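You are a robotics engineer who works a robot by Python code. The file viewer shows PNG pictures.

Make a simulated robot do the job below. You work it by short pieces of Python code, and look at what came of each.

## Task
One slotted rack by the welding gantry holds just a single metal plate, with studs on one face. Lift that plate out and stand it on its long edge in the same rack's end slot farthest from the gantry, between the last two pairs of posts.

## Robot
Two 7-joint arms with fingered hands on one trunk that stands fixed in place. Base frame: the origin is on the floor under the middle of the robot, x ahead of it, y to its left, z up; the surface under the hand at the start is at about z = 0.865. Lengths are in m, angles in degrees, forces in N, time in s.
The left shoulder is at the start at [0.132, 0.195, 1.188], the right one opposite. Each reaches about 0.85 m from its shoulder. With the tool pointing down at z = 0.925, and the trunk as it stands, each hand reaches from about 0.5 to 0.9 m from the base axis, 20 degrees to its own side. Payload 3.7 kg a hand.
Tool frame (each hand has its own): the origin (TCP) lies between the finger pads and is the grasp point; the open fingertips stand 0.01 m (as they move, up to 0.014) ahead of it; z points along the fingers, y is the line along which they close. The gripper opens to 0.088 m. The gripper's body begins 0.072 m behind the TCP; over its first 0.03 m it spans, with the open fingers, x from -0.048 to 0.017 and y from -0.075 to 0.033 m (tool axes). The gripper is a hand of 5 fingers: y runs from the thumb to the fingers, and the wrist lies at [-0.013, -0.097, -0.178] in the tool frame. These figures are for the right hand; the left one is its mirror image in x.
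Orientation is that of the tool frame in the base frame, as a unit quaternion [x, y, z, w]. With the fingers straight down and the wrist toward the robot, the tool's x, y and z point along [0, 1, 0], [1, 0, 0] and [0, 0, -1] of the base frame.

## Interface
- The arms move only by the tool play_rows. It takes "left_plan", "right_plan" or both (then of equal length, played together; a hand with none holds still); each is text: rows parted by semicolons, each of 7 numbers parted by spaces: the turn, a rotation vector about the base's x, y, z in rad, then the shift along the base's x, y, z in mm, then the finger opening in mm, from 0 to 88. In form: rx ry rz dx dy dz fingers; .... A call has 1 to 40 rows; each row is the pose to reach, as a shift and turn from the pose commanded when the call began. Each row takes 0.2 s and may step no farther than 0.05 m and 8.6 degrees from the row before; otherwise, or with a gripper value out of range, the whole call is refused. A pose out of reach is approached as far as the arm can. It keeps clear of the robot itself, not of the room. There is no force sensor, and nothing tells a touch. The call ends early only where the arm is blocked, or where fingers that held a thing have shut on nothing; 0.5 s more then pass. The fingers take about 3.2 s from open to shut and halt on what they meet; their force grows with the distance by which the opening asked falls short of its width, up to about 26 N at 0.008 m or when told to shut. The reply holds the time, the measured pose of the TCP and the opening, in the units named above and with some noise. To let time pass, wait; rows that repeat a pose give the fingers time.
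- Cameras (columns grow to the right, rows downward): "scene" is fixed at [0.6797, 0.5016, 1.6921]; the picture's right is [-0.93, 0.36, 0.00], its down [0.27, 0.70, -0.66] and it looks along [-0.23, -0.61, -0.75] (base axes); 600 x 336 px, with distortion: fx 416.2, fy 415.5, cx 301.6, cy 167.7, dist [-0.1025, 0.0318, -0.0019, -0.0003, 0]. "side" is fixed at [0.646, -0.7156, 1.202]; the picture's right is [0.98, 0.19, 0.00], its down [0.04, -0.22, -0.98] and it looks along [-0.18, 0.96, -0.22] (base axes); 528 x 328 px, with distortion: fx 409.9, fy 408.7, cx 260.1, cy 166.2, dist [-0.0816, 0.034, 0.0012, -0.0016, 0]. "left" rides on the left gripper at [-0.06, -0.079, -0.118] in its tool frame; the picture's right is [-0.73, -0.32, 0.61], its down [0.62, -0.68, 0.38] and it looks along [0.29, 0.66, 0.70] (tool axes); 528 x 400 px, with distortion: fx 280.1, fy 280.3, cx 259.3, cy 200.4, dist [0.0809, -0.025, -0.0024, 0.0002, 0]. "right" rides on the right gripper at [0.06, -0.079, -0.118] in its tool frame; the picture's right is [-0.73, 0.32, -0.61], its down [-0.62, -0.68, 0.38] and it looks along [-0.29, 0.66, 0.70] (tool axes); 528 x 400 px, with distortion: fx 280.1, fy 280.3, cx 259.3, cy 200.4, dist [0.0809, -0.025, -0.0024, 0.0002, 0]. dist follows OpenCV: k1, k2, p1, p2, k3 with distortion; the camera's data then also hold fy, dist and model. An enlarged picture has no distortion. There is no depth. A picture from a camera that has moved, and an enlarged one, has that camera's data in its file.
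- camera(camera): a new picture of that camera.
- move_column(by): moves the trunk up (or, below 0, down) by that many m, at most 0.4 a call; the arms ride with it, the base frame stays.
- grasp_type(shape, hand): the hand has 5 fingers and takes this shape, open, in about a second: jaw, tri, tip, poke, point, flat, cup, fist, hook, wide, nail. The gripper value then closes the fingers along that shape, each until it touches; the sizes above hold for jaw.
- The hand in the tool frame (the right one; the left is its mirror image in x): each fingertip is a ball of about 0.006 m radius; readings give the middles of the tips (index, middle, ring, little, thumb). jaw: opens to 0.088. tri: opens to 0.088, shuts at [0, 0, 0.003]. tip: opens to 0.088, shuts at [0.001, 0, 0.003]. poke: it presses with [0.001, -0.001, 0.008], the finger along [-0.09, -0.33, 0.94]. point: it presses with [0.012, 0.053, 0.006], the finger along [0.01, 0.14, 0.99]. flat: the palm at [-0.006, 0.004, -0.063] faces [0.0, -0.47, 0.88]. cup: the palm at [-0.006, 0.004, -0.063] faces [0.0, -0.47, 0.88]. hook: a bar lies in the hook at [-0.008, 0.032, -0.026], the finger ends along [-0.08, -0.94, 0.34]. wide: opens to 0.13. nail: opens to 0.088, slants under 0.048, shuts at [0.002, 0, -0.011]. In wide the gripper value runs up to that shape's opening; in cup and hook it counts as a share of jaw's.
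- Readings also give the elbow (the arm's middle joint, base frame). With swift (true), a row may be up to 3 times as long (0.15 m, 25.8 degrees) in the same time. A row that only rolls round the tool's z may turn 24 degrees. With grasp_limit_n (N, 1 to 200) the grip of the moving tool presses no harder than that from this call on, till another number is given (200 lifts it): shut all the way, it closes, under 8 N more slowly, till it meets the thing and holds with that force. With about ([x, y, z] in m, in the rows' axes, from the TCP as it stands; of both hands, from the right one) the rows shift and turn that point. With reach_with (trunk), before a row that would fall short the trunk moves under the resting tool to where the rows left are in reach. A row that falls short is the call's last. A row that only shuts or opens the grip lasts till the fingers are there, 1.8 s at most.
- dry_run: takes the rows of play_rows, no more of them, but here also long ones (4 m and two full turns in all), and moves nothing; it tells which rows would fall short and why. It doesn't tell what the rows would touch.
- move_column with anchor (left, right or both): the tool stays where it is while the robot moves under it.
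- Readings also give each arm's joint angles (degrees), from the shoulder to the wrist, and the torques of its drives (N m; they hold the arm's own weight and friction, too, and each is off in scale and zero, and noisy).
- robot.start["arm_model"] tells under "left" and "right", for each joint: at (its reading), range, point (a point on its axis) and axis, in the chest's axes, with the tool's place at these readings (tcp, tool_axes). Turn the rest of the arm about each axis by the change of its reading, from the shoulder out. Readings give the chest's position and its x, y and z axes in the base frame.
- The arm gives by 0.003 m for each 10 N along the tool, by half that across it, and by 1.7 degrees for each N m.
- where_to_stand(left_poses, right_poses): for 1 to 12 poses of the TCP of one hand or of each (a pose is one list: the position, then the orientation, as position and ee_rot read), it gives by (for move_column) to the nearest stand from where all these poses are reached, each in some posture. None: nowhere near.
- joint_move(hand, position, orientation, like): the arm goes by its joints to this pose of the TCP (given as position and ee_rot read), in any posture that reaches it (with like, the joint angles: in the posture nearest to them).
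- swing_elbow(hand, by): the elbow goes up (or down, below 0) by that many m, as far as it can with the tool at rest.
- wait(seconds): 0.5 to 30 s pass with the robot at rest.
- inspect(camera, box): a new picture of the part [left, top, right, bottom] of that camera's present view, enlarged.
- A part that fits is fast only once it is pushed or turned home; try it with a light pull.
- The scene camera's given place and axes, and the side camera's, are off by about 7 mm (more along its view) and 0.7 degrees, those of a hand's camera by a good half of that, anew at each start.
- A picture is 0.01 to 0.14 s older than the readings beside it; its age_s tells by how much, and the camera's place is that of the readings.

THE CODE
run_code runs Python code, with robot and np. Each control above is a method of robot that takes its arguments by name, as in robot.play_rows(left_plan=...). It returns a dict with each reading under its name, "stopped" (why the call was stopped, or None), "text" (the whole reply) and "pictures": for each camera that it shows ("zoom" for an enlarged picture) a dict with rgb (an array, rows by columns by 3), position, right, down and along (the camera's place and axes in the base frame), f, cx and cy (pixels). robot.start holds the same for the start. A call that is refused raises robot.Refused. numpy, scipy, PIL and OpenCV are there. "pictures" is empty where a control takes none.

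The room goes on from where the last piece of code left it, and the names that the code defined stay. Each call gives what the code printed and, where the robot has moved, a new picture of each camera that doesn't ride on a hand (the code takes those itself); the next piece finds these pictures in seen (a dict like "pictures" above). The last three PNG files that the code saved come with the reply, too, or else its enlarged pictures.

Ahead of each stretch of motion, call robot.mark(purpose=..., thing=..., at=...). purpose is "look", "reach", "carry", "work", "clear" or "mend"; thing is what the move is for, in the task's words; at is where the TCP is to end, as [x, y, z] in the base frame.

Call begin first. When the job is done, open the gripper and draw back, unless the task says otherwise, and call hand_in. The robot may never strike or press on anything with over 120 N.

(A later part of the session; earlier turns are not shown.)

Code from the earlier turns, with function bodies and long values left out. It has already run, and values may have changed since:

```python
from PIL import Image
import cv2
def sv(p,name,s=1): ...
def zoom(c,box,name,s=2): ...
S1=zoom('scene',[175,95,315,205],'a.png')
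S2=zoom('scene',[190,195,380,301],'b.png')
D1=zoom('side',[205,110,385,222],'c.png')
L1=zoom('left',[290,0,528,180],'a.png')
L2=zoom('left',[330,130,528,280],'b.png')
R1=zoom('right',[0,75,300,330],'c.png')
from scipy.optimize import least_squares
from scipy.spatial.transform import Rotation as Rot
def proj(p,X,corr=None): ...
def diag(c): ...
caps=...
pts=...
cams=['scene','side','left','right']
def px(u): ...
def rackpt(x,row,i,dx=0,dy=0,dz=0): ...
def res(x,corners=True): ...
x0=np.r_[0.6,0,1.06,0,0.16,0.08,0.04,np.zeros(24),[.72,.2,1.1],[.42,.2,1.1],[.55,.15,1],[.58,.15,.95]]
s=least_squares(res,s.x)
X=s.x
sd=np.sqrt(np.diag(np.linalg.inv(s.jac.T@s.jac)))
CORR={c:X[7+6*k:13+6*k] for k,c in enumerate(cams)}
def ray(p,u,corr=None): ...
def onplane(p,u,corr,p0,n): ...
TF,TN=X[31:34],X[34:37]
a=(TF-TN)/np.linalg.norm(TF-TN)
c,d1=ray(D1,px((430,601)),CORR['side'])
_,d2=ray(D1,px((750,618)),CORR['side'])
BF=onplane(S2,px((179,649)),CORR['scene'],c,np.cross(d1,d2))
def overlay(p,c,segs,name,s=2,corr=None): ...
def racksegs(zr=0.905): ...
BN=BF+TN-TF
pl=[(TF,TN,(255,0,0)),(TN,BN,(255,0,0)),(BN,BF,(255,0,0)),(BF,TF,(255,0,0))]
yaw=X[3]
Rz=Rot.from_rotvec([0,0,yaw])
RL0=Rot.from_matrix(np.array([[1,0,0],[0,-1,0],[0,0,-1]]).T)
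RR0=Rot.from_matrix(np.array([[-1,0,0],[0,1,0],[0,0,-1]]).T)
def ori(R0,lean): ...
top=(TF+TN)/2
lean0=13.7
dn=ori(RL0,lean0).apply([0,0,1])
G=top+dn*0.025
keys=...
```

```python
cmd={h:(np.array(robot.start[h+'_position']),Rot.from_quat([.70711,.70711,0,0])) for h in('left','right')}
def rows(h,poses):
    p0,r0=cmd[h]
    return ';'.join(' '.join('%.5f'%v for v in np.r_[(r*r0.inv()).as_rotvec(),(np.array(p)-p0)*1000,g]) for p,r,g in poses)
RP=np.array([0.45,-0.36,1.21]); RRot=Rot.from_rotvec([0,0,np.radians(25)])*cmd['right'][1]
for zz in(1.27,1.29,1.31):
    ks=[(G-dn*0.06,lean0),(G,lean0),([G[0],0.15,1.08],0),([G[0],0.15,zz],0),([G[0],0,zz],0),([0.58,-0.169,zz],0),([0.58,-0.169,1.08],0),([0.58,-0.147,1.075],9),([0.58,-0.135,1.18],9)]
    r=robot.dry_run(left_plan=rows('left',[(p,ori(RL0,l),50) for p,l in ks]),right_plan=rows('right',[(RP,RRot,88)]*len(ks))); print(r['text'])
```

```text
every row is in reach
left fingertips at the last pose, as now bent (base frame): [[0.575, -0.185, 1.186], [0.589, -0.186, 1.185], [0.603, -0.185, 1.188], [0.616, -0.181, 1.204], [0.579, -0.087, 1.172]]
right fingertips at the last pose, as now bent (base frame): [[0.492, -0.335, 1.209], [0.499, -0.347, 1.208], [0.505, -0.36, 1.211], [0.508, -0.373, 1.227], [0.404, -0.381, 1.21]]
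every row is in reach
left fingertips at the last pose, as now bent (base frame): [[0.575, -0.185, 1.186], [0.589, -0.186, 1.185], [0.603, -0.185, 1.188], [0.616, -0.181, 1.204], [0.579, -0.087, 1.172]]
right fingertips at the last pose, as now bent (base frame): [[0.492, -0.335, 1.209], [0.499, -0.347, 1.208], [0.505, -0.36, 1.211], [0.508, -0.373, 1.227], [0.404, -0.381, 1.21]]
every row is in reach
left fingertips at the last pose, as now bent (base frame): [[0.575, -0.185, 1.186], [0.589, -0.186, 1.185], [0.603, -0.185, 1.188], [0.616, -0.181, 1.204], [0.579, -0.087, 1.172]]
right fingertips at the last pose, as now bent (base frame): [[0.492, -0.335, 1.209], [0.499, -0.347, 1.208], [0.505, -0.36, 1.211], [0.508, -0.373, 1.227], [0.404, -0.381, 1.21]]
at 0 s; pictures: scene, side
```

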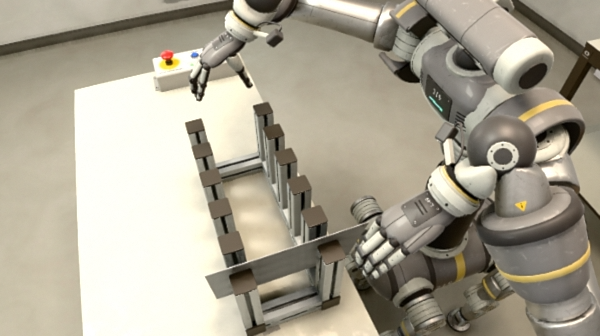

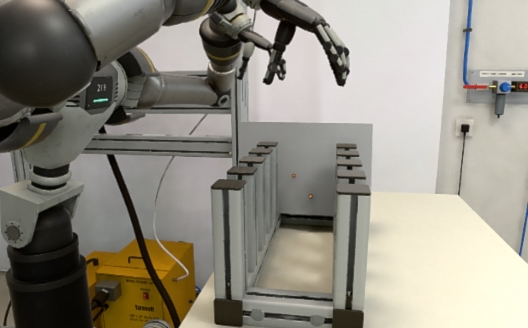

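```python
grip={'left':88,'right':88}
def ss(t): t=np.clip(t,0,1); return t*t*(3-2*t)
def slerp(r0,r1,t): return Rot.from_rotvec((r1*r0.inv()).as_rotvec()*t)*r0
def show(r):
    print('stopped:',r['stopped'],'clock',r['clock'])
    for k in['left_position','left_ee_rot','left_finger_gap','left_fingertips','left_joint angles','left_joint torques','left_elbow','right_position','chest position']: print(k,r.get(k))
def play(left=None,right=None,dry=False,**kw):
    a={}
    if left: a['left_plan']=rows('left',left)
    if right: a['right_plan']=rows('right',right)
    if dry: return robot.dry_run(**a)['text'].split('\n')[0]
    r=robot.play_rows(**a,**kw)
    for h,pl_ in(('left',left),('right',right)):
        if pl_: cmd[h]=(np.array(pl_[-1][0],float),pl_[-1][1]); grip[h]=pl_[-1][2]
    show(r); return r
PRE=G-dn*0.055; RG=ori(RL0,lean0)
p0,r0=cmd['left']; q0,s0=cmd['right']; N=18
Lp=[];Rp=[]
c1=PRE-dn*0.07
for k in range(1,N+1):
    t=ss(k/N)
    Lp.append(((1-t)**2*p0+2*t*(1-t)*c1+t*t*PRE,slerp(r0,RG,t),88-44*k/N))
    Rp.append((q0+(RP-q0)*t,slerp(s0,RRot,t),88))
d=play(Lp,Rp,dry=True); print(d)
if d.startswith('every'):
    robot.mark(purpose='reach',thing='metal plate with studs',at=[float(v) for v in G])
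    r=play(Lp,Rp)
    A=robot.camera(camera='left')['pictures']['left']; B=robot.camera(camera='right')['pictures']['right']
    overlay(A,'left',racksegs()+pl,'a.png'); overlay(B,'right',racksegs()+pl,'b.png')
```

```text
every row is in reach
stopped: None clock 4.1
left_position [0.577, 0.1848, 1.1255]
left_ee_rot [0.993, 0.004, -0.001, 0.119]
left_finger_gap 0.0432
left_fingertips [[-0.006, 0.0265, 0.0033], [0.0086, 0.0275, 0.0034], [0.0233, 0.0291, -0.0003], [0.0362, 0.0305, -0.0106], [-0.0003, -0.0279, 0.0015]]
left_joint angles [76.4, 43.4, -26.5, 93.7, 108.1, -97.1, -41.9]
left_joint torques [18.8, 5.04, 6.23, 2.13, 0.29, 0.64, 0.07]
left_elbow [0.364, 0.4132, 1.0878]
right_position [0.4503, -0.3605, 1.2111]
chest position [0.1133, -0.0011, 1.1937]
at 4 s; pictures: scene, side, a.png, b.png
```

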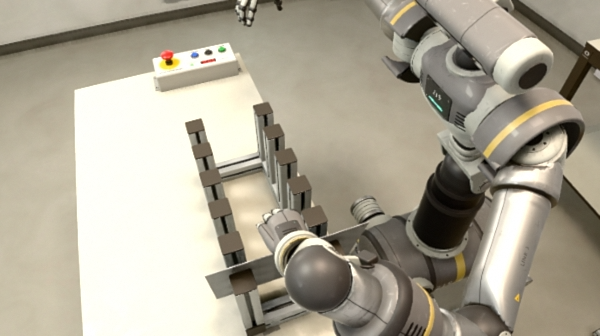

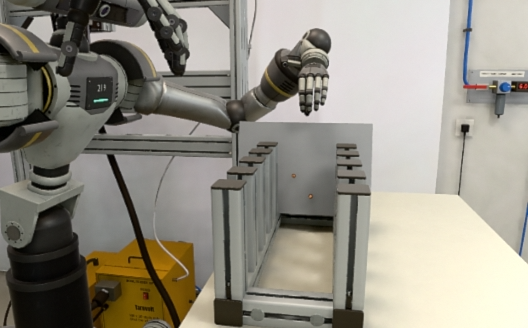

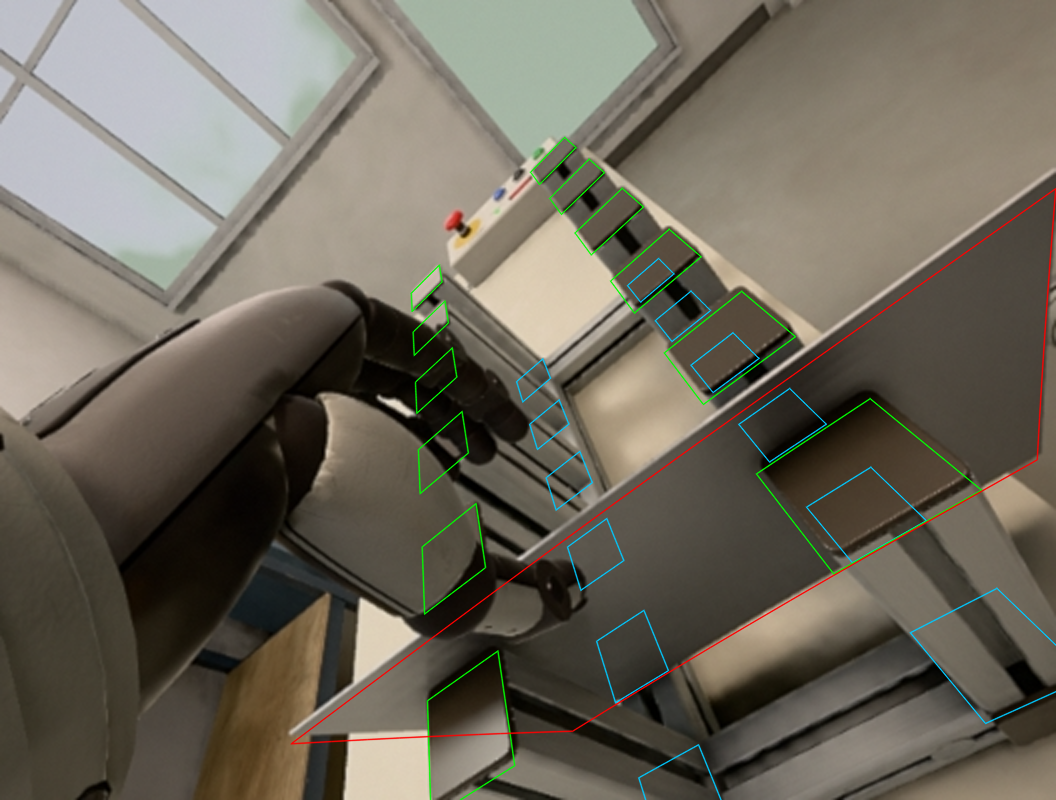

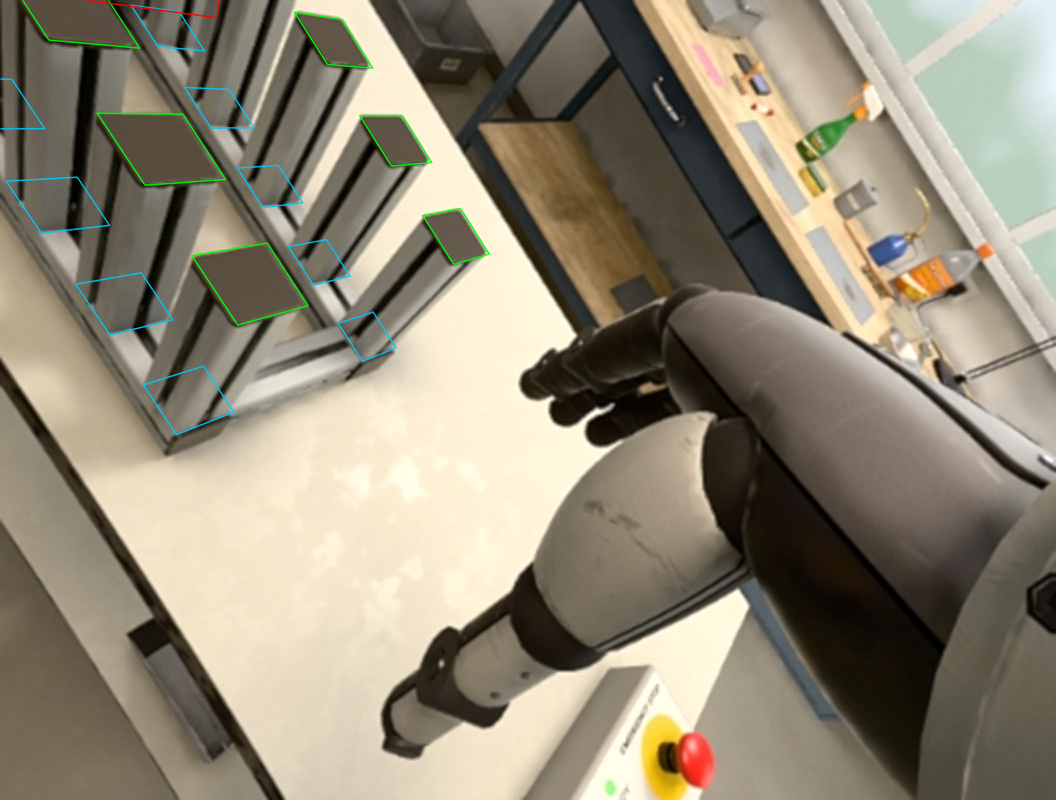

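```python
L3=zoom('left',[255,60,528,300],'a.png')
R2=zoom('right',[35,30,265,230],'b.png')
L4=zoom('left',[130,240,340,400],'c.png')
```

```text
a.png (399, 528, 3) {'f': 473.5, 'cx': 89.8, 'cy': 232.0}
b.png (399, 528, 3) {'f': 573.7, 'cx': 479.2, 'cy': 338.6}
c.png (399, 528, 3) {'f': 713.1, 'cx': 323.9, 'cy': -97.2}
at 4 s; pictures: a.png, b.png, c.png
```

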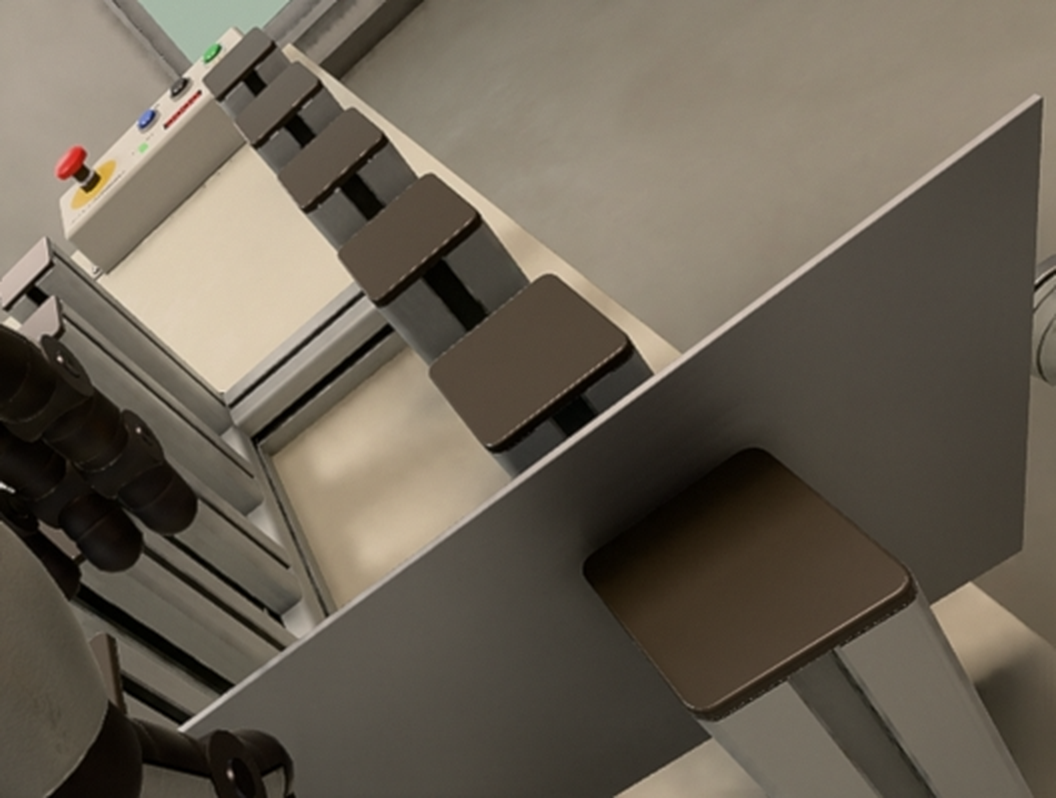

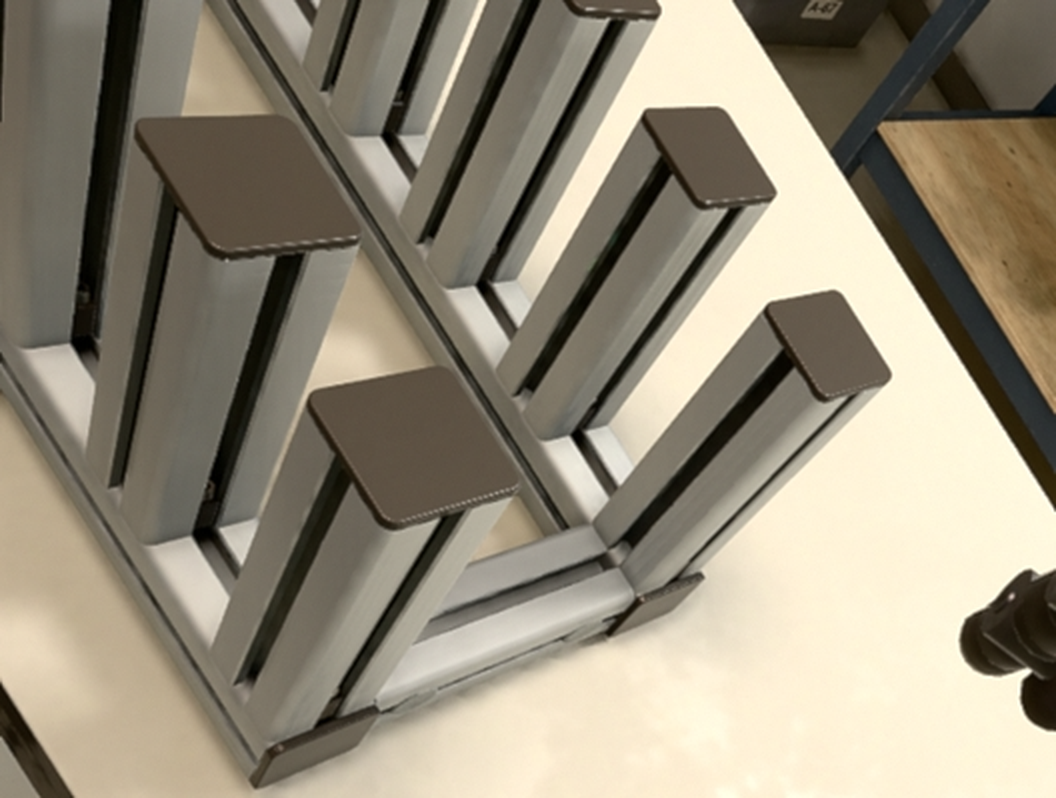

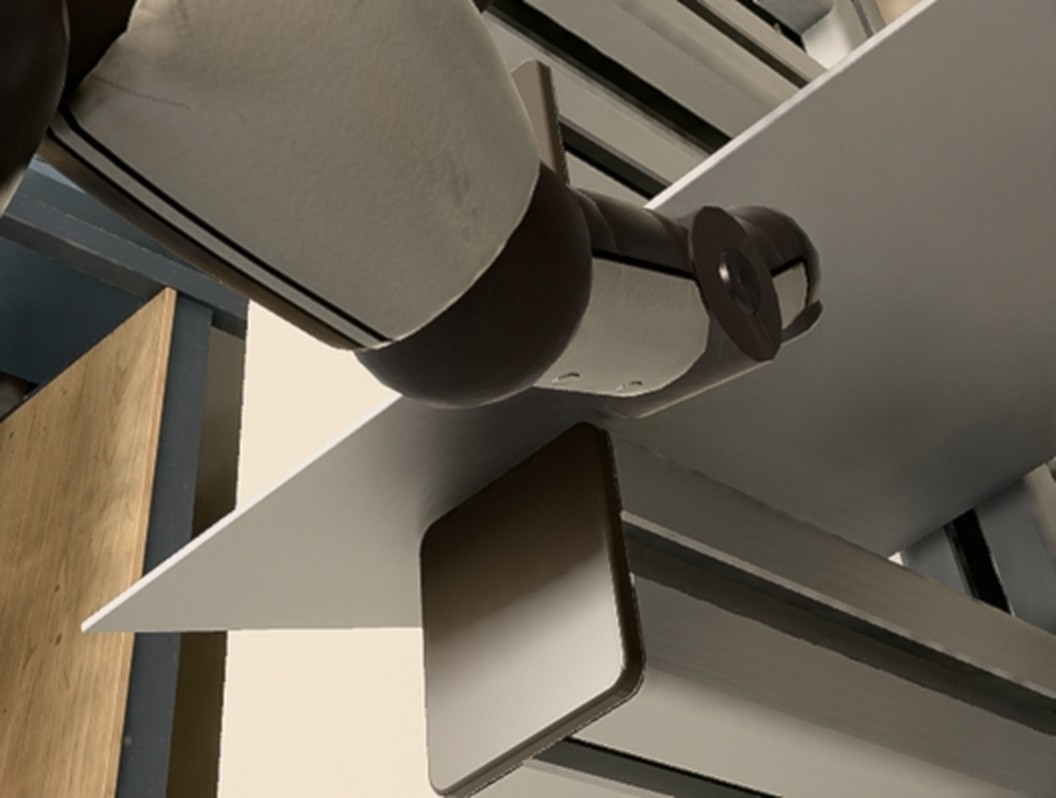

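```python
caps+=[
(L3,'left',0,5,[(578,565),(757,440),(916,580),(700,718)]),
(L3,'left',0,4,[(425,368),(551,270),(632,341),(491,450)]),
(L3,'left',0,3,[(335,254),(431,170),(480,214),(377,303)]),
(L3,'left',0,2,[(276,176),(352,106),(386,136),(304,209)]),
(L3,'left',0,1,[(233,121),(296,61),(321,83),(254,146)]),
(L3,'left',0,0,[(203,79),(256,27),(275,44),(218,98)]),
(L4,'left',1,5,[(420,530),(594,413),(628,680),(430,806)]),
(R2,'right',0,1,[(130,118),(288,114),(364,236),(214,253)]),
(R2,'right',0,0,[(303,392),(447,364),(522,486),(388,528)]),
(R2,'right',1,1,[(640,109),(722,106),(778,198),(699,205)]),
(R2,'right',1,0,[(763,302),(838,289),(893,379),(822,398)]),
]
pts['TF'].append((L4,'left',(82,628))); pts['TN'].append((L3,'left',(1039,97)))
pts['BN']=[(L3,'left',(1022,549)),(D1,'side',(186,589))][:1]
del pts['BN']
Xold=X.copy()
s=least_squares(res,X); X=s.x
sd=np.sqrt(np.diag(np.linalg.inv(s.jac.T@s.jac)))
print(X[:7],np.degrees(X[3]),sd[:7]); print(X[7:31].reshape(4,6)); print(X[31:].reshape(-1,3)); print(np.sqrt(np.mean(s.fun**2)),np.abs(s.fun).max())
CORR={c:X[7+6*k:13+6*k] for k,c in enumerate(cams)}
TF,TN=X[31:34],X[34:37]; a=(TF-TN)/np.linalg.norm(TF-TN)
BF=onplane(S2,px((179,649)),CORR['scene'],TF,a); BN=onplane(L3,px((1022,549)),CORR['left'],TN,a)
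print(BF,BN,np.linalg.norm(TF-TN),np.linalg.norm(TF-BF),np.linalg.norm(TN-BN))
print('slots',rackpt(X,.5,4.5),rackpt(X,.5,.5))
```

```text
[ 0.5856 -0.0107  1.0613  0.0086  0.1601  0.0802 -0.0389] 0.49063710449472536 [0.0003 0.0004 0.0017 0.001  0.0003 0.0001 0.0001]
[[ 0.002  -0.0008 -0.0125  0.0044  0.004   0.0078]
 [-0.0023  0.0008  0.0017  0.0006 -0.004  -0.0092]
 [ 0.0026  0.0027 -0.0077 -0.0057 -0.0009  0.0045]
 [ 0.0009 -0.      0.0011  0.0035 -0.0019 -0.0048]]
[[0.7201 0.1789 1.098 ]
 [0.4305 0.1764 1.0981]
 [0.5565 0.1297 0.9889]
 [0.5944 0.12   0.9479]]
0.5346326219273797 2.6507570337639286
[0.7205 0.1302 0.9001] [0.4308 0.1305 0.9061] 0.2896621114459136 0.20381050969371478 0.19738260883290082
slots [0.5842 0.1498 1.0613] [ 0.587  -0.1712  1.0613]
at 4 s; pictures: none, as the robot has not moved
```

```python
yaw=X[3]; Rz=Rot.from_rotvec([0,0,yaw])
top=(TF+TN)/2; G=top+dn*0.026; RG=ori(RL0,lean0)
p0,r0=cmd['left']; N=7
Lp=[(p0+(G-p0)*ss(k/N),RG,44-24*k/N) for k in range(1,N+1)]+[(G,RG,0)]
robot.mark(purpose='reach',thing='metal plate with studs',at=[float(v) for v in G])
r=play(Lp)
A=robot.camera(camera='left')['pictures']['left']
pl=[(TF,TN,(255,0,0)),(TN,BN,(255,0,0)),(BN,BF,(255,0,0)),(BF,TF,(255,0,0))]
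overlay(A,'left',pl,'a.png'); zoom('side',[255,60,375,150],'b.png');
```

```text
stopped: None clock 7.8
left_position [0.5752, 0.1705, 1.0731]
left_ee_rot [0.993, 0.002, 0.0, 0.118]
left_finger_gap 0.0
left_fingertips [[-0.0051, 0.0032, 0.003], [0.008, 0.0041, 0.0023], [0.0224, 0.0041, -0.0001], [0.0362, 0.0026, -0.0101], [0.0002, -0.0054, 0.0022]]
left_joint angles [69.1, 43.3, -27.0, 96.9, 105.0, -92.6, -45.2]
left_joint torques [18.11, 5.95, 6.57, 1.61, 0.27, 0.24, 0.14]
left_elbow [0.3483, 0.4097, 1.0583]
right_position [0.4492, -0.3612, 1.2111]
chest position [0.1133, -0.0014, 1.1938]
b.png (328, 528, 3) {'f': 1467.5, 'cx': 64.5, 'cy': 386.5}
at 8 s; pictures: scene, side, a.png, b.png
```

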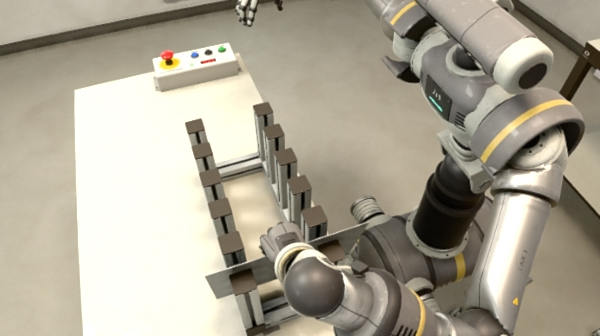

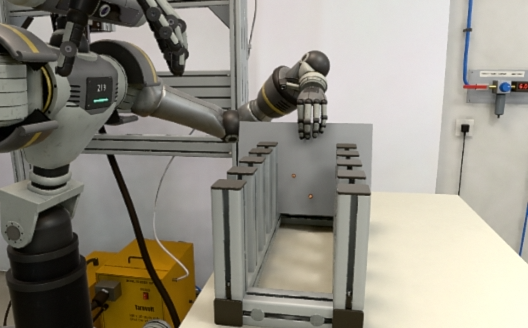

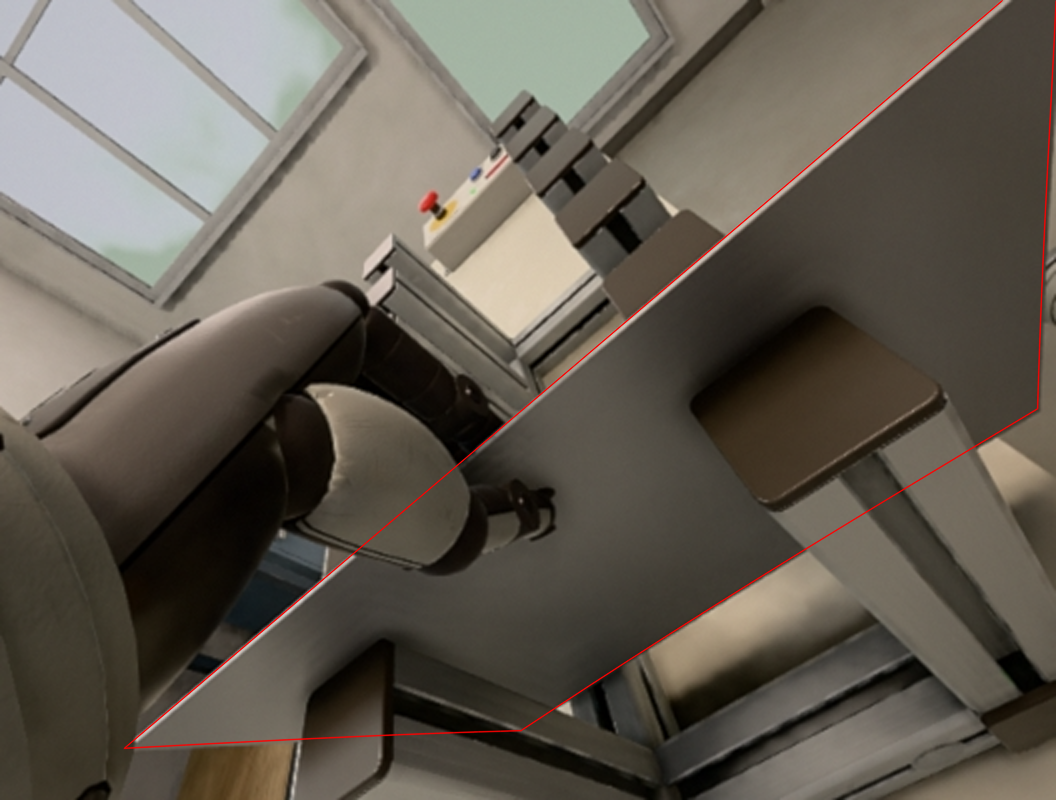

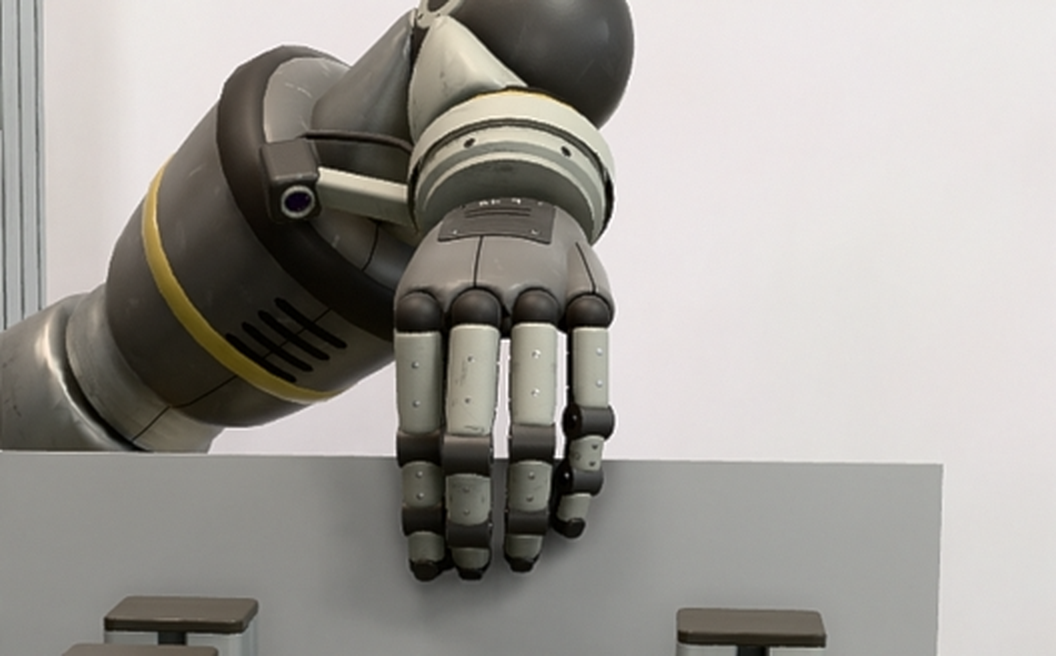

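```python
p0,r0=cmd['left']; N=10; RV=ori(RL0,0)
U=np.array([G[0],0.150,1.15])
Lp=[]
for k in range(1,N+1):
    t=ss(k/N); u=ss(k/8)
    Lp.append((np.r_[p0[:2]+(U-p0)[:2]*u,p0[2]+(U[2]-p0[2])*t],slerp(r0,RV,u),0))
robot.mark(purpose='carry',thing='metal plate with studs',at=[0.585,-0.150,1.076])
r=play(Lp)
A=robot.camera(camera='left')['pictures']['left']
Rg=Rot.from_quat([0.993,0.002,0,0.118]); pg=np.array([0.5752,0.1705,1.0731])
PT=Rg.inv().apply(np.array([TF,TN,BN,BN+TF-TN])-pg); print(PT)
def platesegs(Q): return [(Q[k],Q[k-1],(255,0,0)) for k in range(4)]
def held(r): return Rot.from_quat(r['left_ee_rot']).apply(PT)+np.array(r['left_position'])
overlay(A,'left',platesegs(held(r)),'a.png')
overlay(robot.inspect(camera='side',box=[200,50,420,230])['pictures']['zoom'],'side',platesegs(held(r)),'b.png')
overlay(robot.inspect(camera='scene',box=[170,190,400,320])['pictures']['zoom'],'scene',platesegs(held(r)),'c.png')
```

```text
stopped: None clock 10.7
left_position [0.5762, 0.1483, 1.149]
left_ee_rot [1.0, 0.005, 0.001, 0.0]
left_finger_gap 0.0
left_fingertips [[-0.0047, 0.0039, 0.0043], [0.0102, 0.0027, 0.0031], [0.0236, 0.0021, -0.0006], [0.0364, 0.0009, -0.01], [-0.0008, -0.0032, 0.0017]]
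left_joint angles [89.6, 39.7, -39.1, 94.8, 103.0, -100.9, -33.1]
left_joint torques [23.58, 2.27, 9.17, 1.4, 0.55, 1.04, 0.1]
left_elbow [0.3951, 0.3927, 1.1351]
right_position [0.4514, -0.36, 1.2112]
chest position [0.1147, 0.0011, 1.1937]
[[ 0.145  -0.0018 -0.0261]
 [-0.1447 -0.0004 -0.0257]
 [-0.1444 -0.0008  0.1717]
 [ 0.1452 -0.0022  0.1713]]
at 11 s; pictures: scene, side, a.png, b.png, c.png
```

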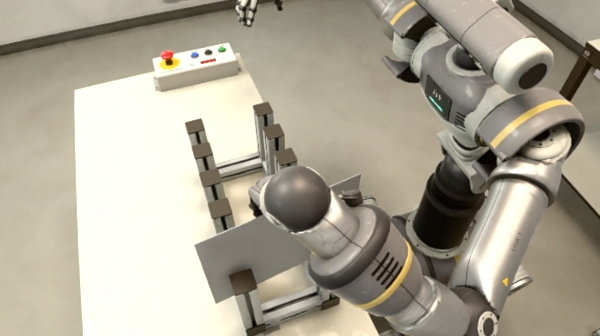

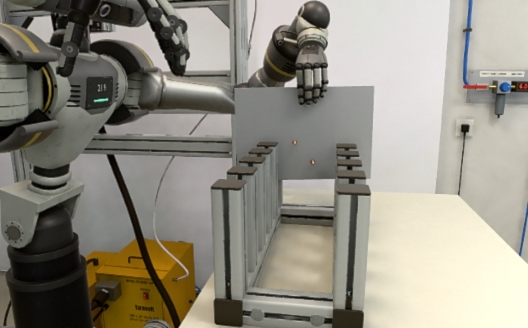

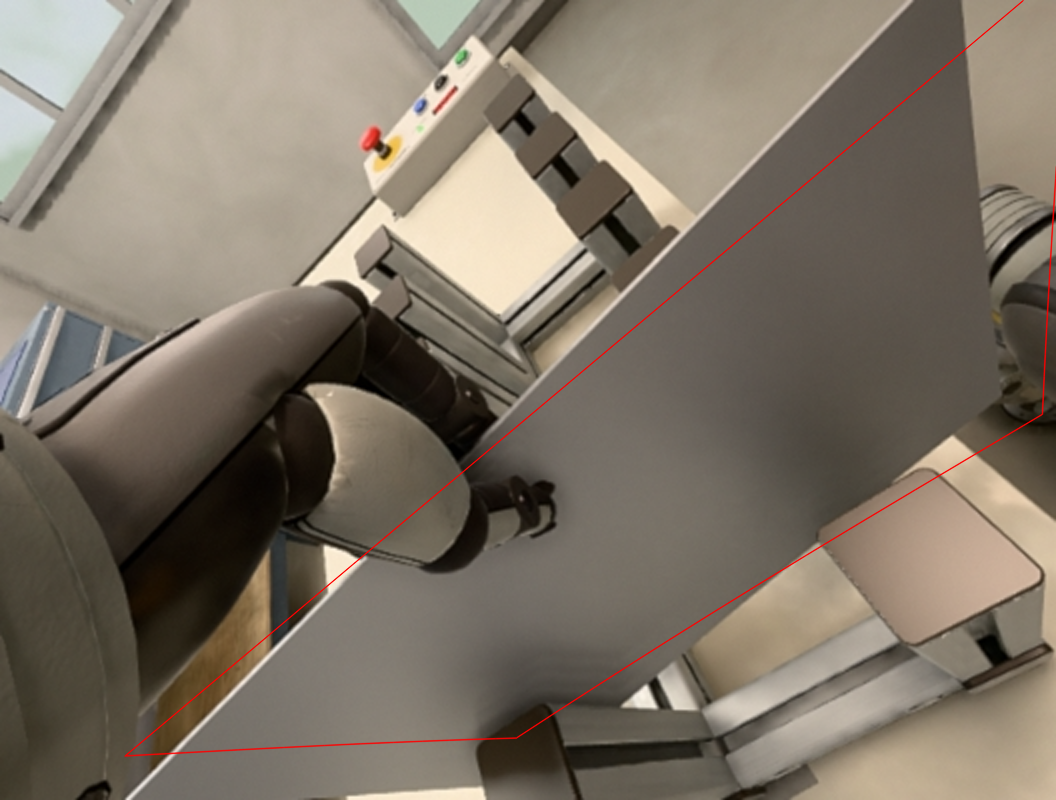

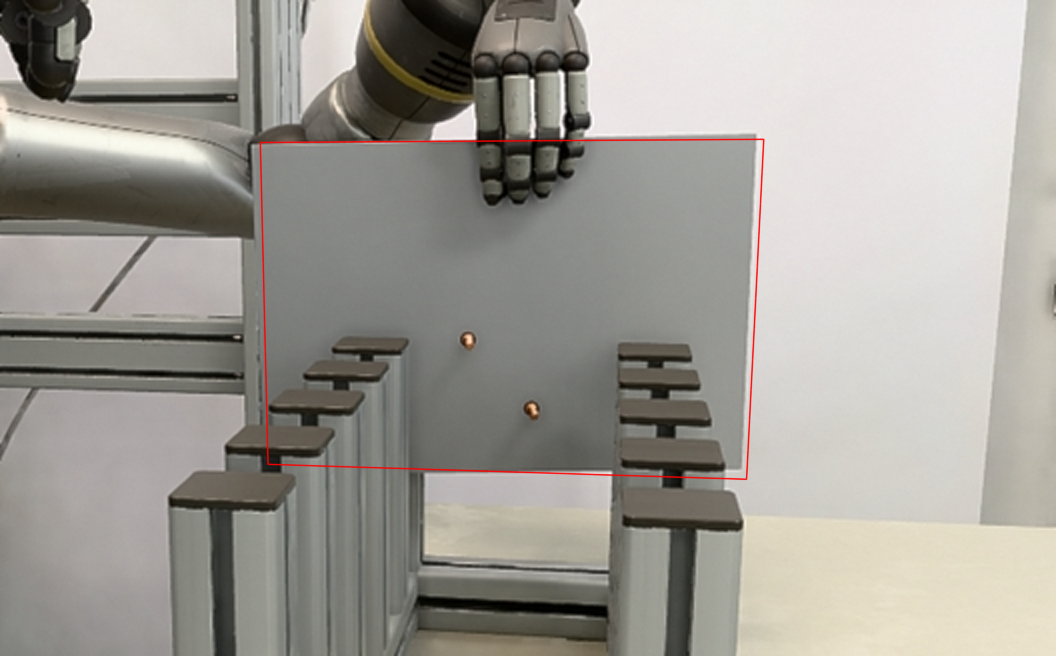

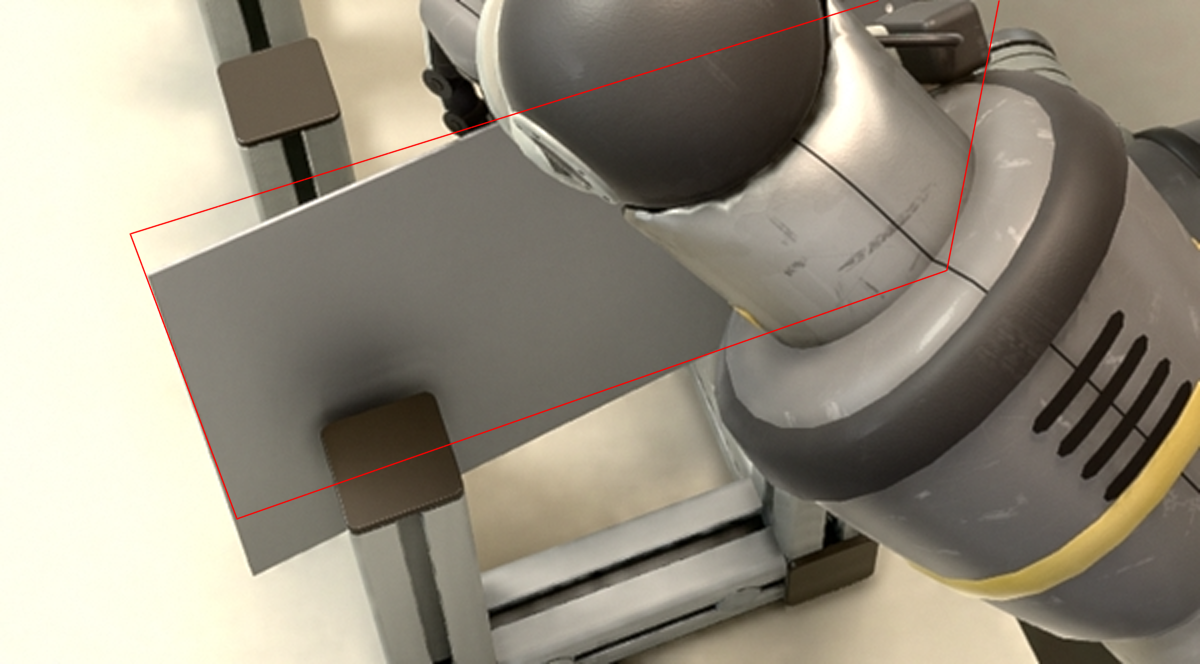

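```python
Dz=robot.inspect(camera='side',box=[200,50,420,230])['pictures']['zoom']
Sz=robot.inspect(camera='scene',box=[170,190,400,320])['pictures']['zoom']
PM=np.array([[.145,0,0],[-.145,0,0],[-.145,0,-.2],[.145,0,-.2]])  # TF TN BN BF
def plate(v): return Rot.from_euler('xyz',v[3:6],degrees=True).apply(PM)+v[:3]
def fitplate(cor,edg,v0):
    def f(v):
        Q=plate(v); o=[]
        for p,c,k,u in cor: o+=list(proj(p,Q[k],CORR[c])[0]-u)
        for p,c,(i,j),u in edg:
            cc,d=ray(p,u,CORR[c]); n=np.cross(Q[i]-cc,Q[j]-cc); o.append(p['f']*d@n/np.linalg.norm(n))
        return o
    s=least_squares(f,v0); print('fit',s.x,'res',np.round(s.fun,1)); return s.x
v=fitplate([(Sz,'scene',0,px((149,275))),(Sz,'scene',3,px((253,575))),(Dz,'side',0,px((756,134))),(Dz,'side',1,px((251,144))),(Dz,'side',3,px((741,468))),(A,'left',2,px((1001,397))),(seen['scene'],'scene',1,(360,174))],
 [(A,'left',(0,1),px((912,0))),(A,'left',(0,1),px((128,798))),(A,'left',(1,2),px((962,0)))],np.r_[.576,.15,1.175,0,0,7])
Q=plate(v); print(Q)
n=np.cross(Q[0]-Q[1],Q[2]-Q[1])
for x in(.484,.524,.644,.684):
    print(x,[round(Q[0][1]-(n[0]*(x-Q[0][0])+n[2]*(z-Q[0][2]))/n[1],4) for z in(0.976,1.061)])
```

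```text
fit [ 0.5751  0.1472  1.1754  1.7727 -1.0379  8.5634] res [-0.6 -0.4 -0.4  0.5  0.  -0.4  0.2  1.   0.5  0.3  0.2 -0.8  0.4 -1.   0.3 -0.8  0.7]
[[0.7185 0.1688 1.1781]
 [0.4318 0.1256 1.1728]
 [0.4344 0.1323 0.9729]
 [0.7211 0.1754 0.9782]]
0.484 [np.float64(0.1397), np.float64(0.137)]
0.524 [np.float64(0.1457), np.float64(0.143)]
0.644 [np.float64(0.1638), np.float64(0.1612)]
0.684 [np.float64(0.1699), np.float64(0.1672)]
at 11 s; pictures: 040_zoom.png, 041_zoom.png
```

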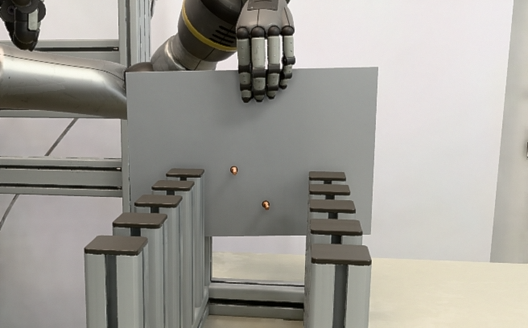

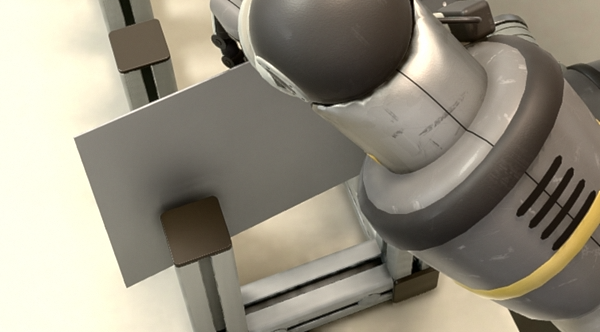

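```python
def mj(t): t=np.clip(t,0,1); return t**3*(10-15*t+6*t*t)
p0,r0=cmd['left']; RC=Rot.from_rotvec([0,0,np.radians(-8.3)])*RV
T=rackpt(X,.5,.5); N=27; Lp=[]
for k in range(1,N+1):
    w=mj((k-8)/19)
    z=p0[2]+(1.280-p0[2])*ss(k/11)-0.018*ss((k-20)/7)
    Lp.append((np.r_[p0[:2]+(T[:2]-p0[:2])*w,z],slerp(r0,RC,ss(k/4)),0))
d=play(Lp,dry=True); print(d)
if d.startswith('every'):
    robot.mark(purpose='carry',thing='metal plate with studs',at=[0.587,-0.155,1.077])
    r=play(Lp)
    Qp=Rot.from_rotvec([0,0,np.radians(-8.3)]).apply(Q-[0.5762,0.1483,1.149])+r['left_position']
    A=robot.camera(camera='left')['pictures']['left']; B=robot.camera(camera='right')['pictures']['right']
    Dz=robot.inspect(camera='side',box=[170,0,450,200])['pictures']['zoom']
    overlay(A,'left',platesegs(Qp)+racksegs(),'a.png'); overlay(B,'right',platesegs(Qp),'b.png'); overlay(Dz,'side',platesegs(Qp),'c.png')
```

```text
every row is in reach
stopped: None clock 16.5
left_position [0.5877, -0.1726, 1.2624]
left_ee_rot [0.998, -0.069, 0.0, -0.001]
left_finger_gap 0.0
left_fingertips [[-0.0047, 0.0039, 0.0043], [0.0102, 0.0027, 0.0031], [0.0234, 0.0023, 0.0011], [0.0344, 0.0012, -0.0106], [-0.0006, -0.0046, 0.0024]]
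left_joint angles [125.5, -4.8, -70.8, 48.6, 116.7, -86.0, -35.8]
left_joint torques [24.59, 4.12, 8.52, -0.59, 0.53, 1.04, 0.1]
left_elbow [0.4418, 0.1377, 1.306]
right_position [0.4509, -0.3603, 1.2114]
chest position [0.1145, 0.0008, 1.1937]
at 17 s; pictures: scene, side, a.png, b.png, c.png
```

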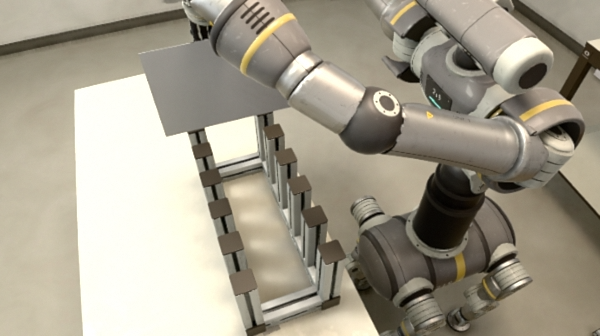

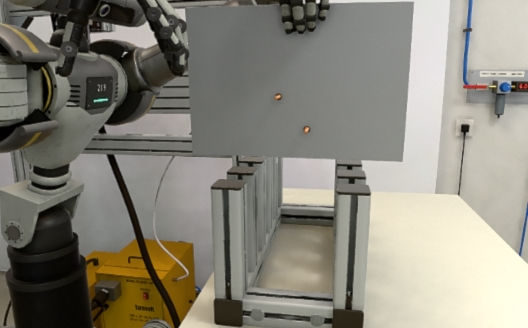

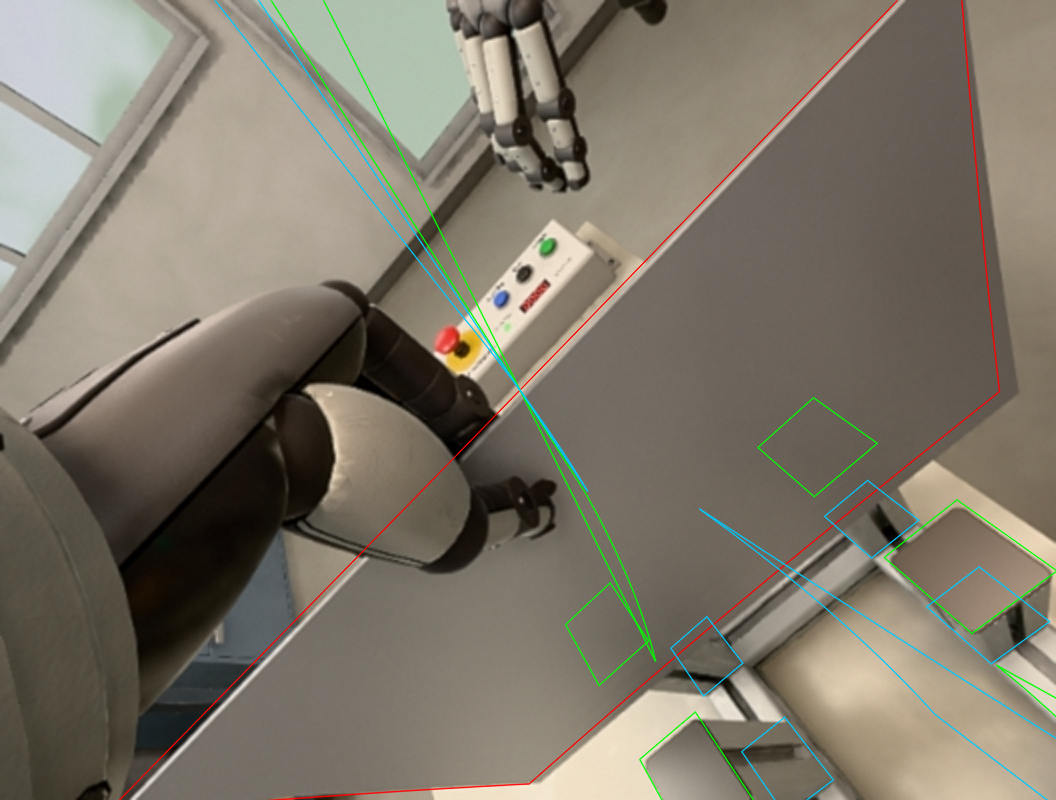

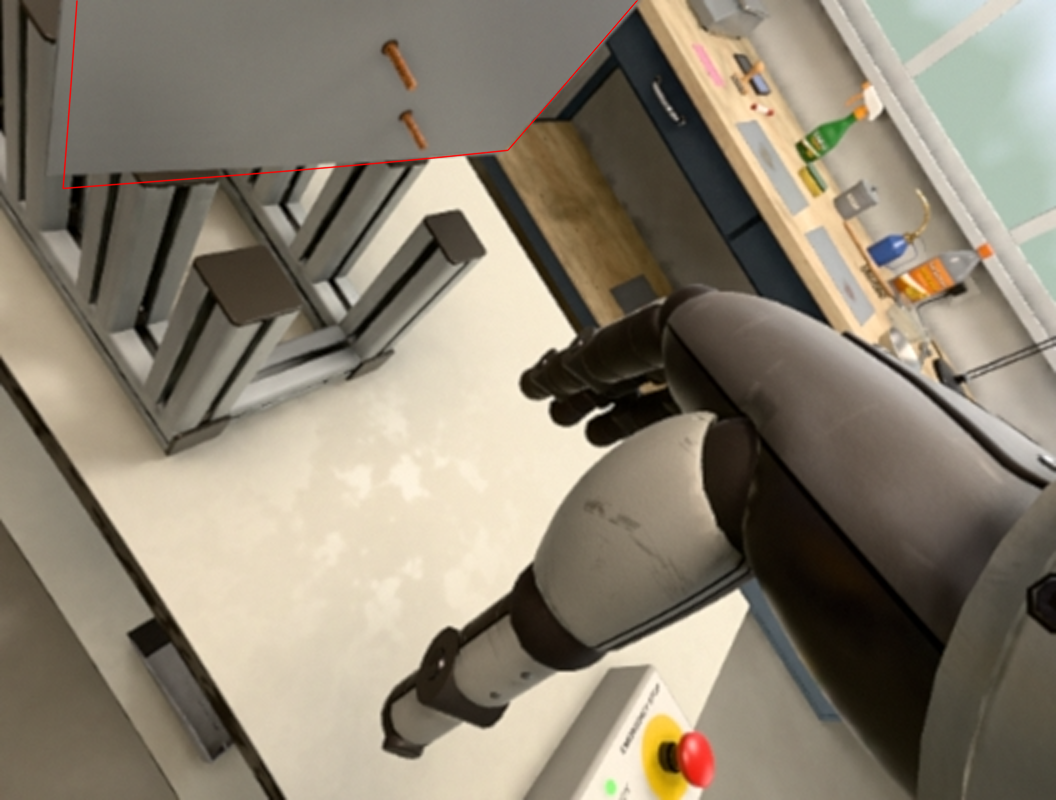

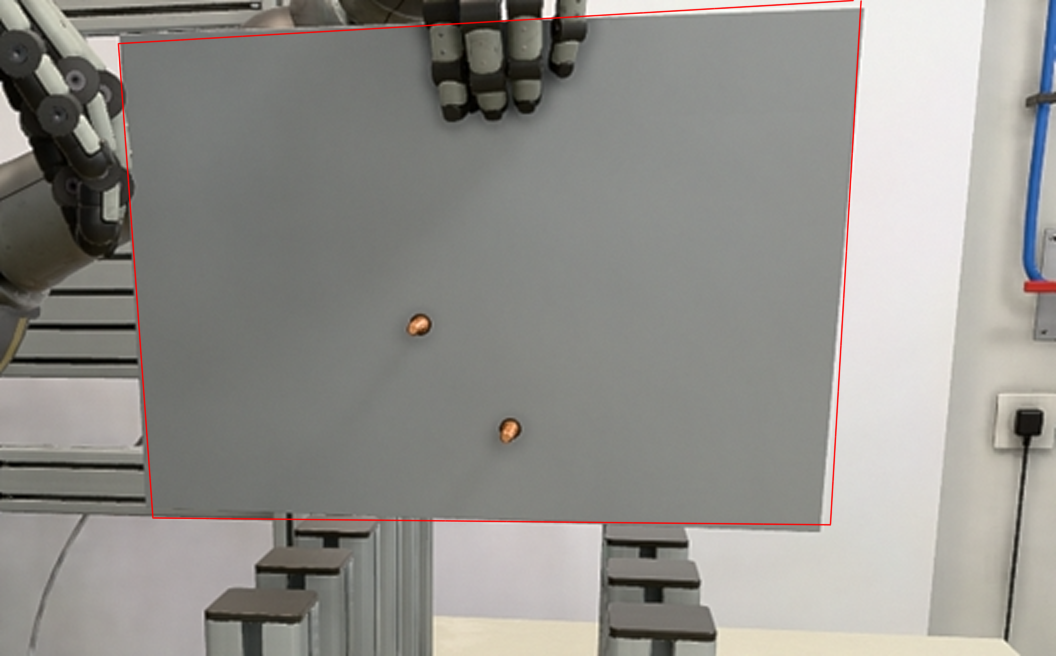

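```python
v=fitplate([(Dz,'side',0,px((863,8))),(Dz,'side',1,px((120,36))),(Dz,'side',2,px((145,513))),(Dz,'side',3,px((820,531))),(A,'left',2,px((1018,391))),(B,'right',2,px((48,176))),(B,'right',3,px((503,153))),(seen['scene'],'scene',0,(139,53)),(seen['scene'],'scene',3,(166,136))],
 [(A,'left',(0,1),px((903,0))),(A,'left',(0,1),px((131,798))),(A,'left',(1,2),px((964,0)))],np.r_[.587,-.17,1.288,0,0,0])
Q=plate(v); print(Q); print(T)
```

```text
fit [ 0.5869 -0.1734  1.2881  2.389   0.0368 -0.471 ] res [-0.4  0.3  0.2  1.4  1.8 -1.   0.5  0.5 -0.9 -0.9 -0.5  0.  -0.5 -0.1 -0.2  1.3 -0.   1.3  1.4  1.   1.6]
[[ 0.7319 -0.1746  1.288 ]
 [ 0.4419 -0.1722  1.2882]
 [ 0.4419 -0.1639  1.0883]
 [ 0.7319 -0.1663  1.0882]]
[ 0.587  -0.1712  1.0613]
at 17 s; pictures: none, as the robot has not moved
```

```python
p0,r0=cmd['left']; R1_=Rot.from_rotvec([0,0,np.radians(0.95)])*r0
D=np.array([p0[0],p0[1]+0.0025,1.0768]); Lp=[]; N=15
for k in range(1,N+1):
    u=ss(k/5)
    Lp.append((np.r_[p0[:2]+(D-p0)[:2]*u,p0[2]+(D[2]-p0[2])*ss(k/N)],slerp(r0,R1_,u),0))
piv=np.array([D[0],-0.1625,D[2]-0.174]); ax=Rz.apply([1,0,0])
for k in range(1,7):
    Rk=Rot.from_rotvec(ax*np.radians(7.3)*ss(k/6))
    Lp.append((piv+Rk.apply(D-piv),Rk*R1_,0))
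d=play(Lp,dry=True); print(d,Lp[-1][0])
if d.startswith('every'):
    robot.mark(purpose='carry',thing='metal plate with studs',at=[float(x) for x in Lp[-1][0]])
    r=play(Lp)
    Qp=plate(np.r_[0.587,-0.1625-0.2*np.sin(np.radians(9.7)),0.9036+0.2*np.cos(np.radians(9.7)),9.7,0,0.5])
    A=robot.camera(camera='left')['pictures']['left']; Bz=robot.inspect(camera='right',box=[20,40,290,250])['pictures']['zoom']
    Sz=robot.inspect(camera='scene',box=[150,70,320,200])['pictures']['zoom']
    overlay(A,'left',platesegs(Qp),'a.png'); overlay(Bz,'right',platesegs(Qp),'b.png'); overlay(Sz,'scene',platesegs(Qp),'c.png')
```

```text
every row is in reach [ 0.5872 -0.1907  1.0746]
stopped: None clock 21.1
left_position [0.5873, -0.1912, 1.0745]
left_ee_rot [0.996, -0.061, -0.003, -0.062]
left_finger_gap 0.0
left_fingertips [[-0.0047, 0.0039, 0.0043], [0.0088, 0.0023, 0.0032], [0.0228, 0.0014, -0.0003], [0.0358, 0.0009, -0.0105], [-0.0006, -0.0046, 0.0024]]
left_joint angles [114.1, -3.1, -88.4, 62.5, 113.1, -69.5, -33.0]
left_joint torques [21.83, 1.13, 8.1, -0.93, 0.21, 0.87, 0.01]
left_elbow [0.4602, 0.1464, 1.2331]
right_position [0.4495, -0.3598, 1.2111]
chest position [0.1129, -0.0001, 1.1931]
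at 21 s; pictures: scene, side, a.png, b.png, c.png
```

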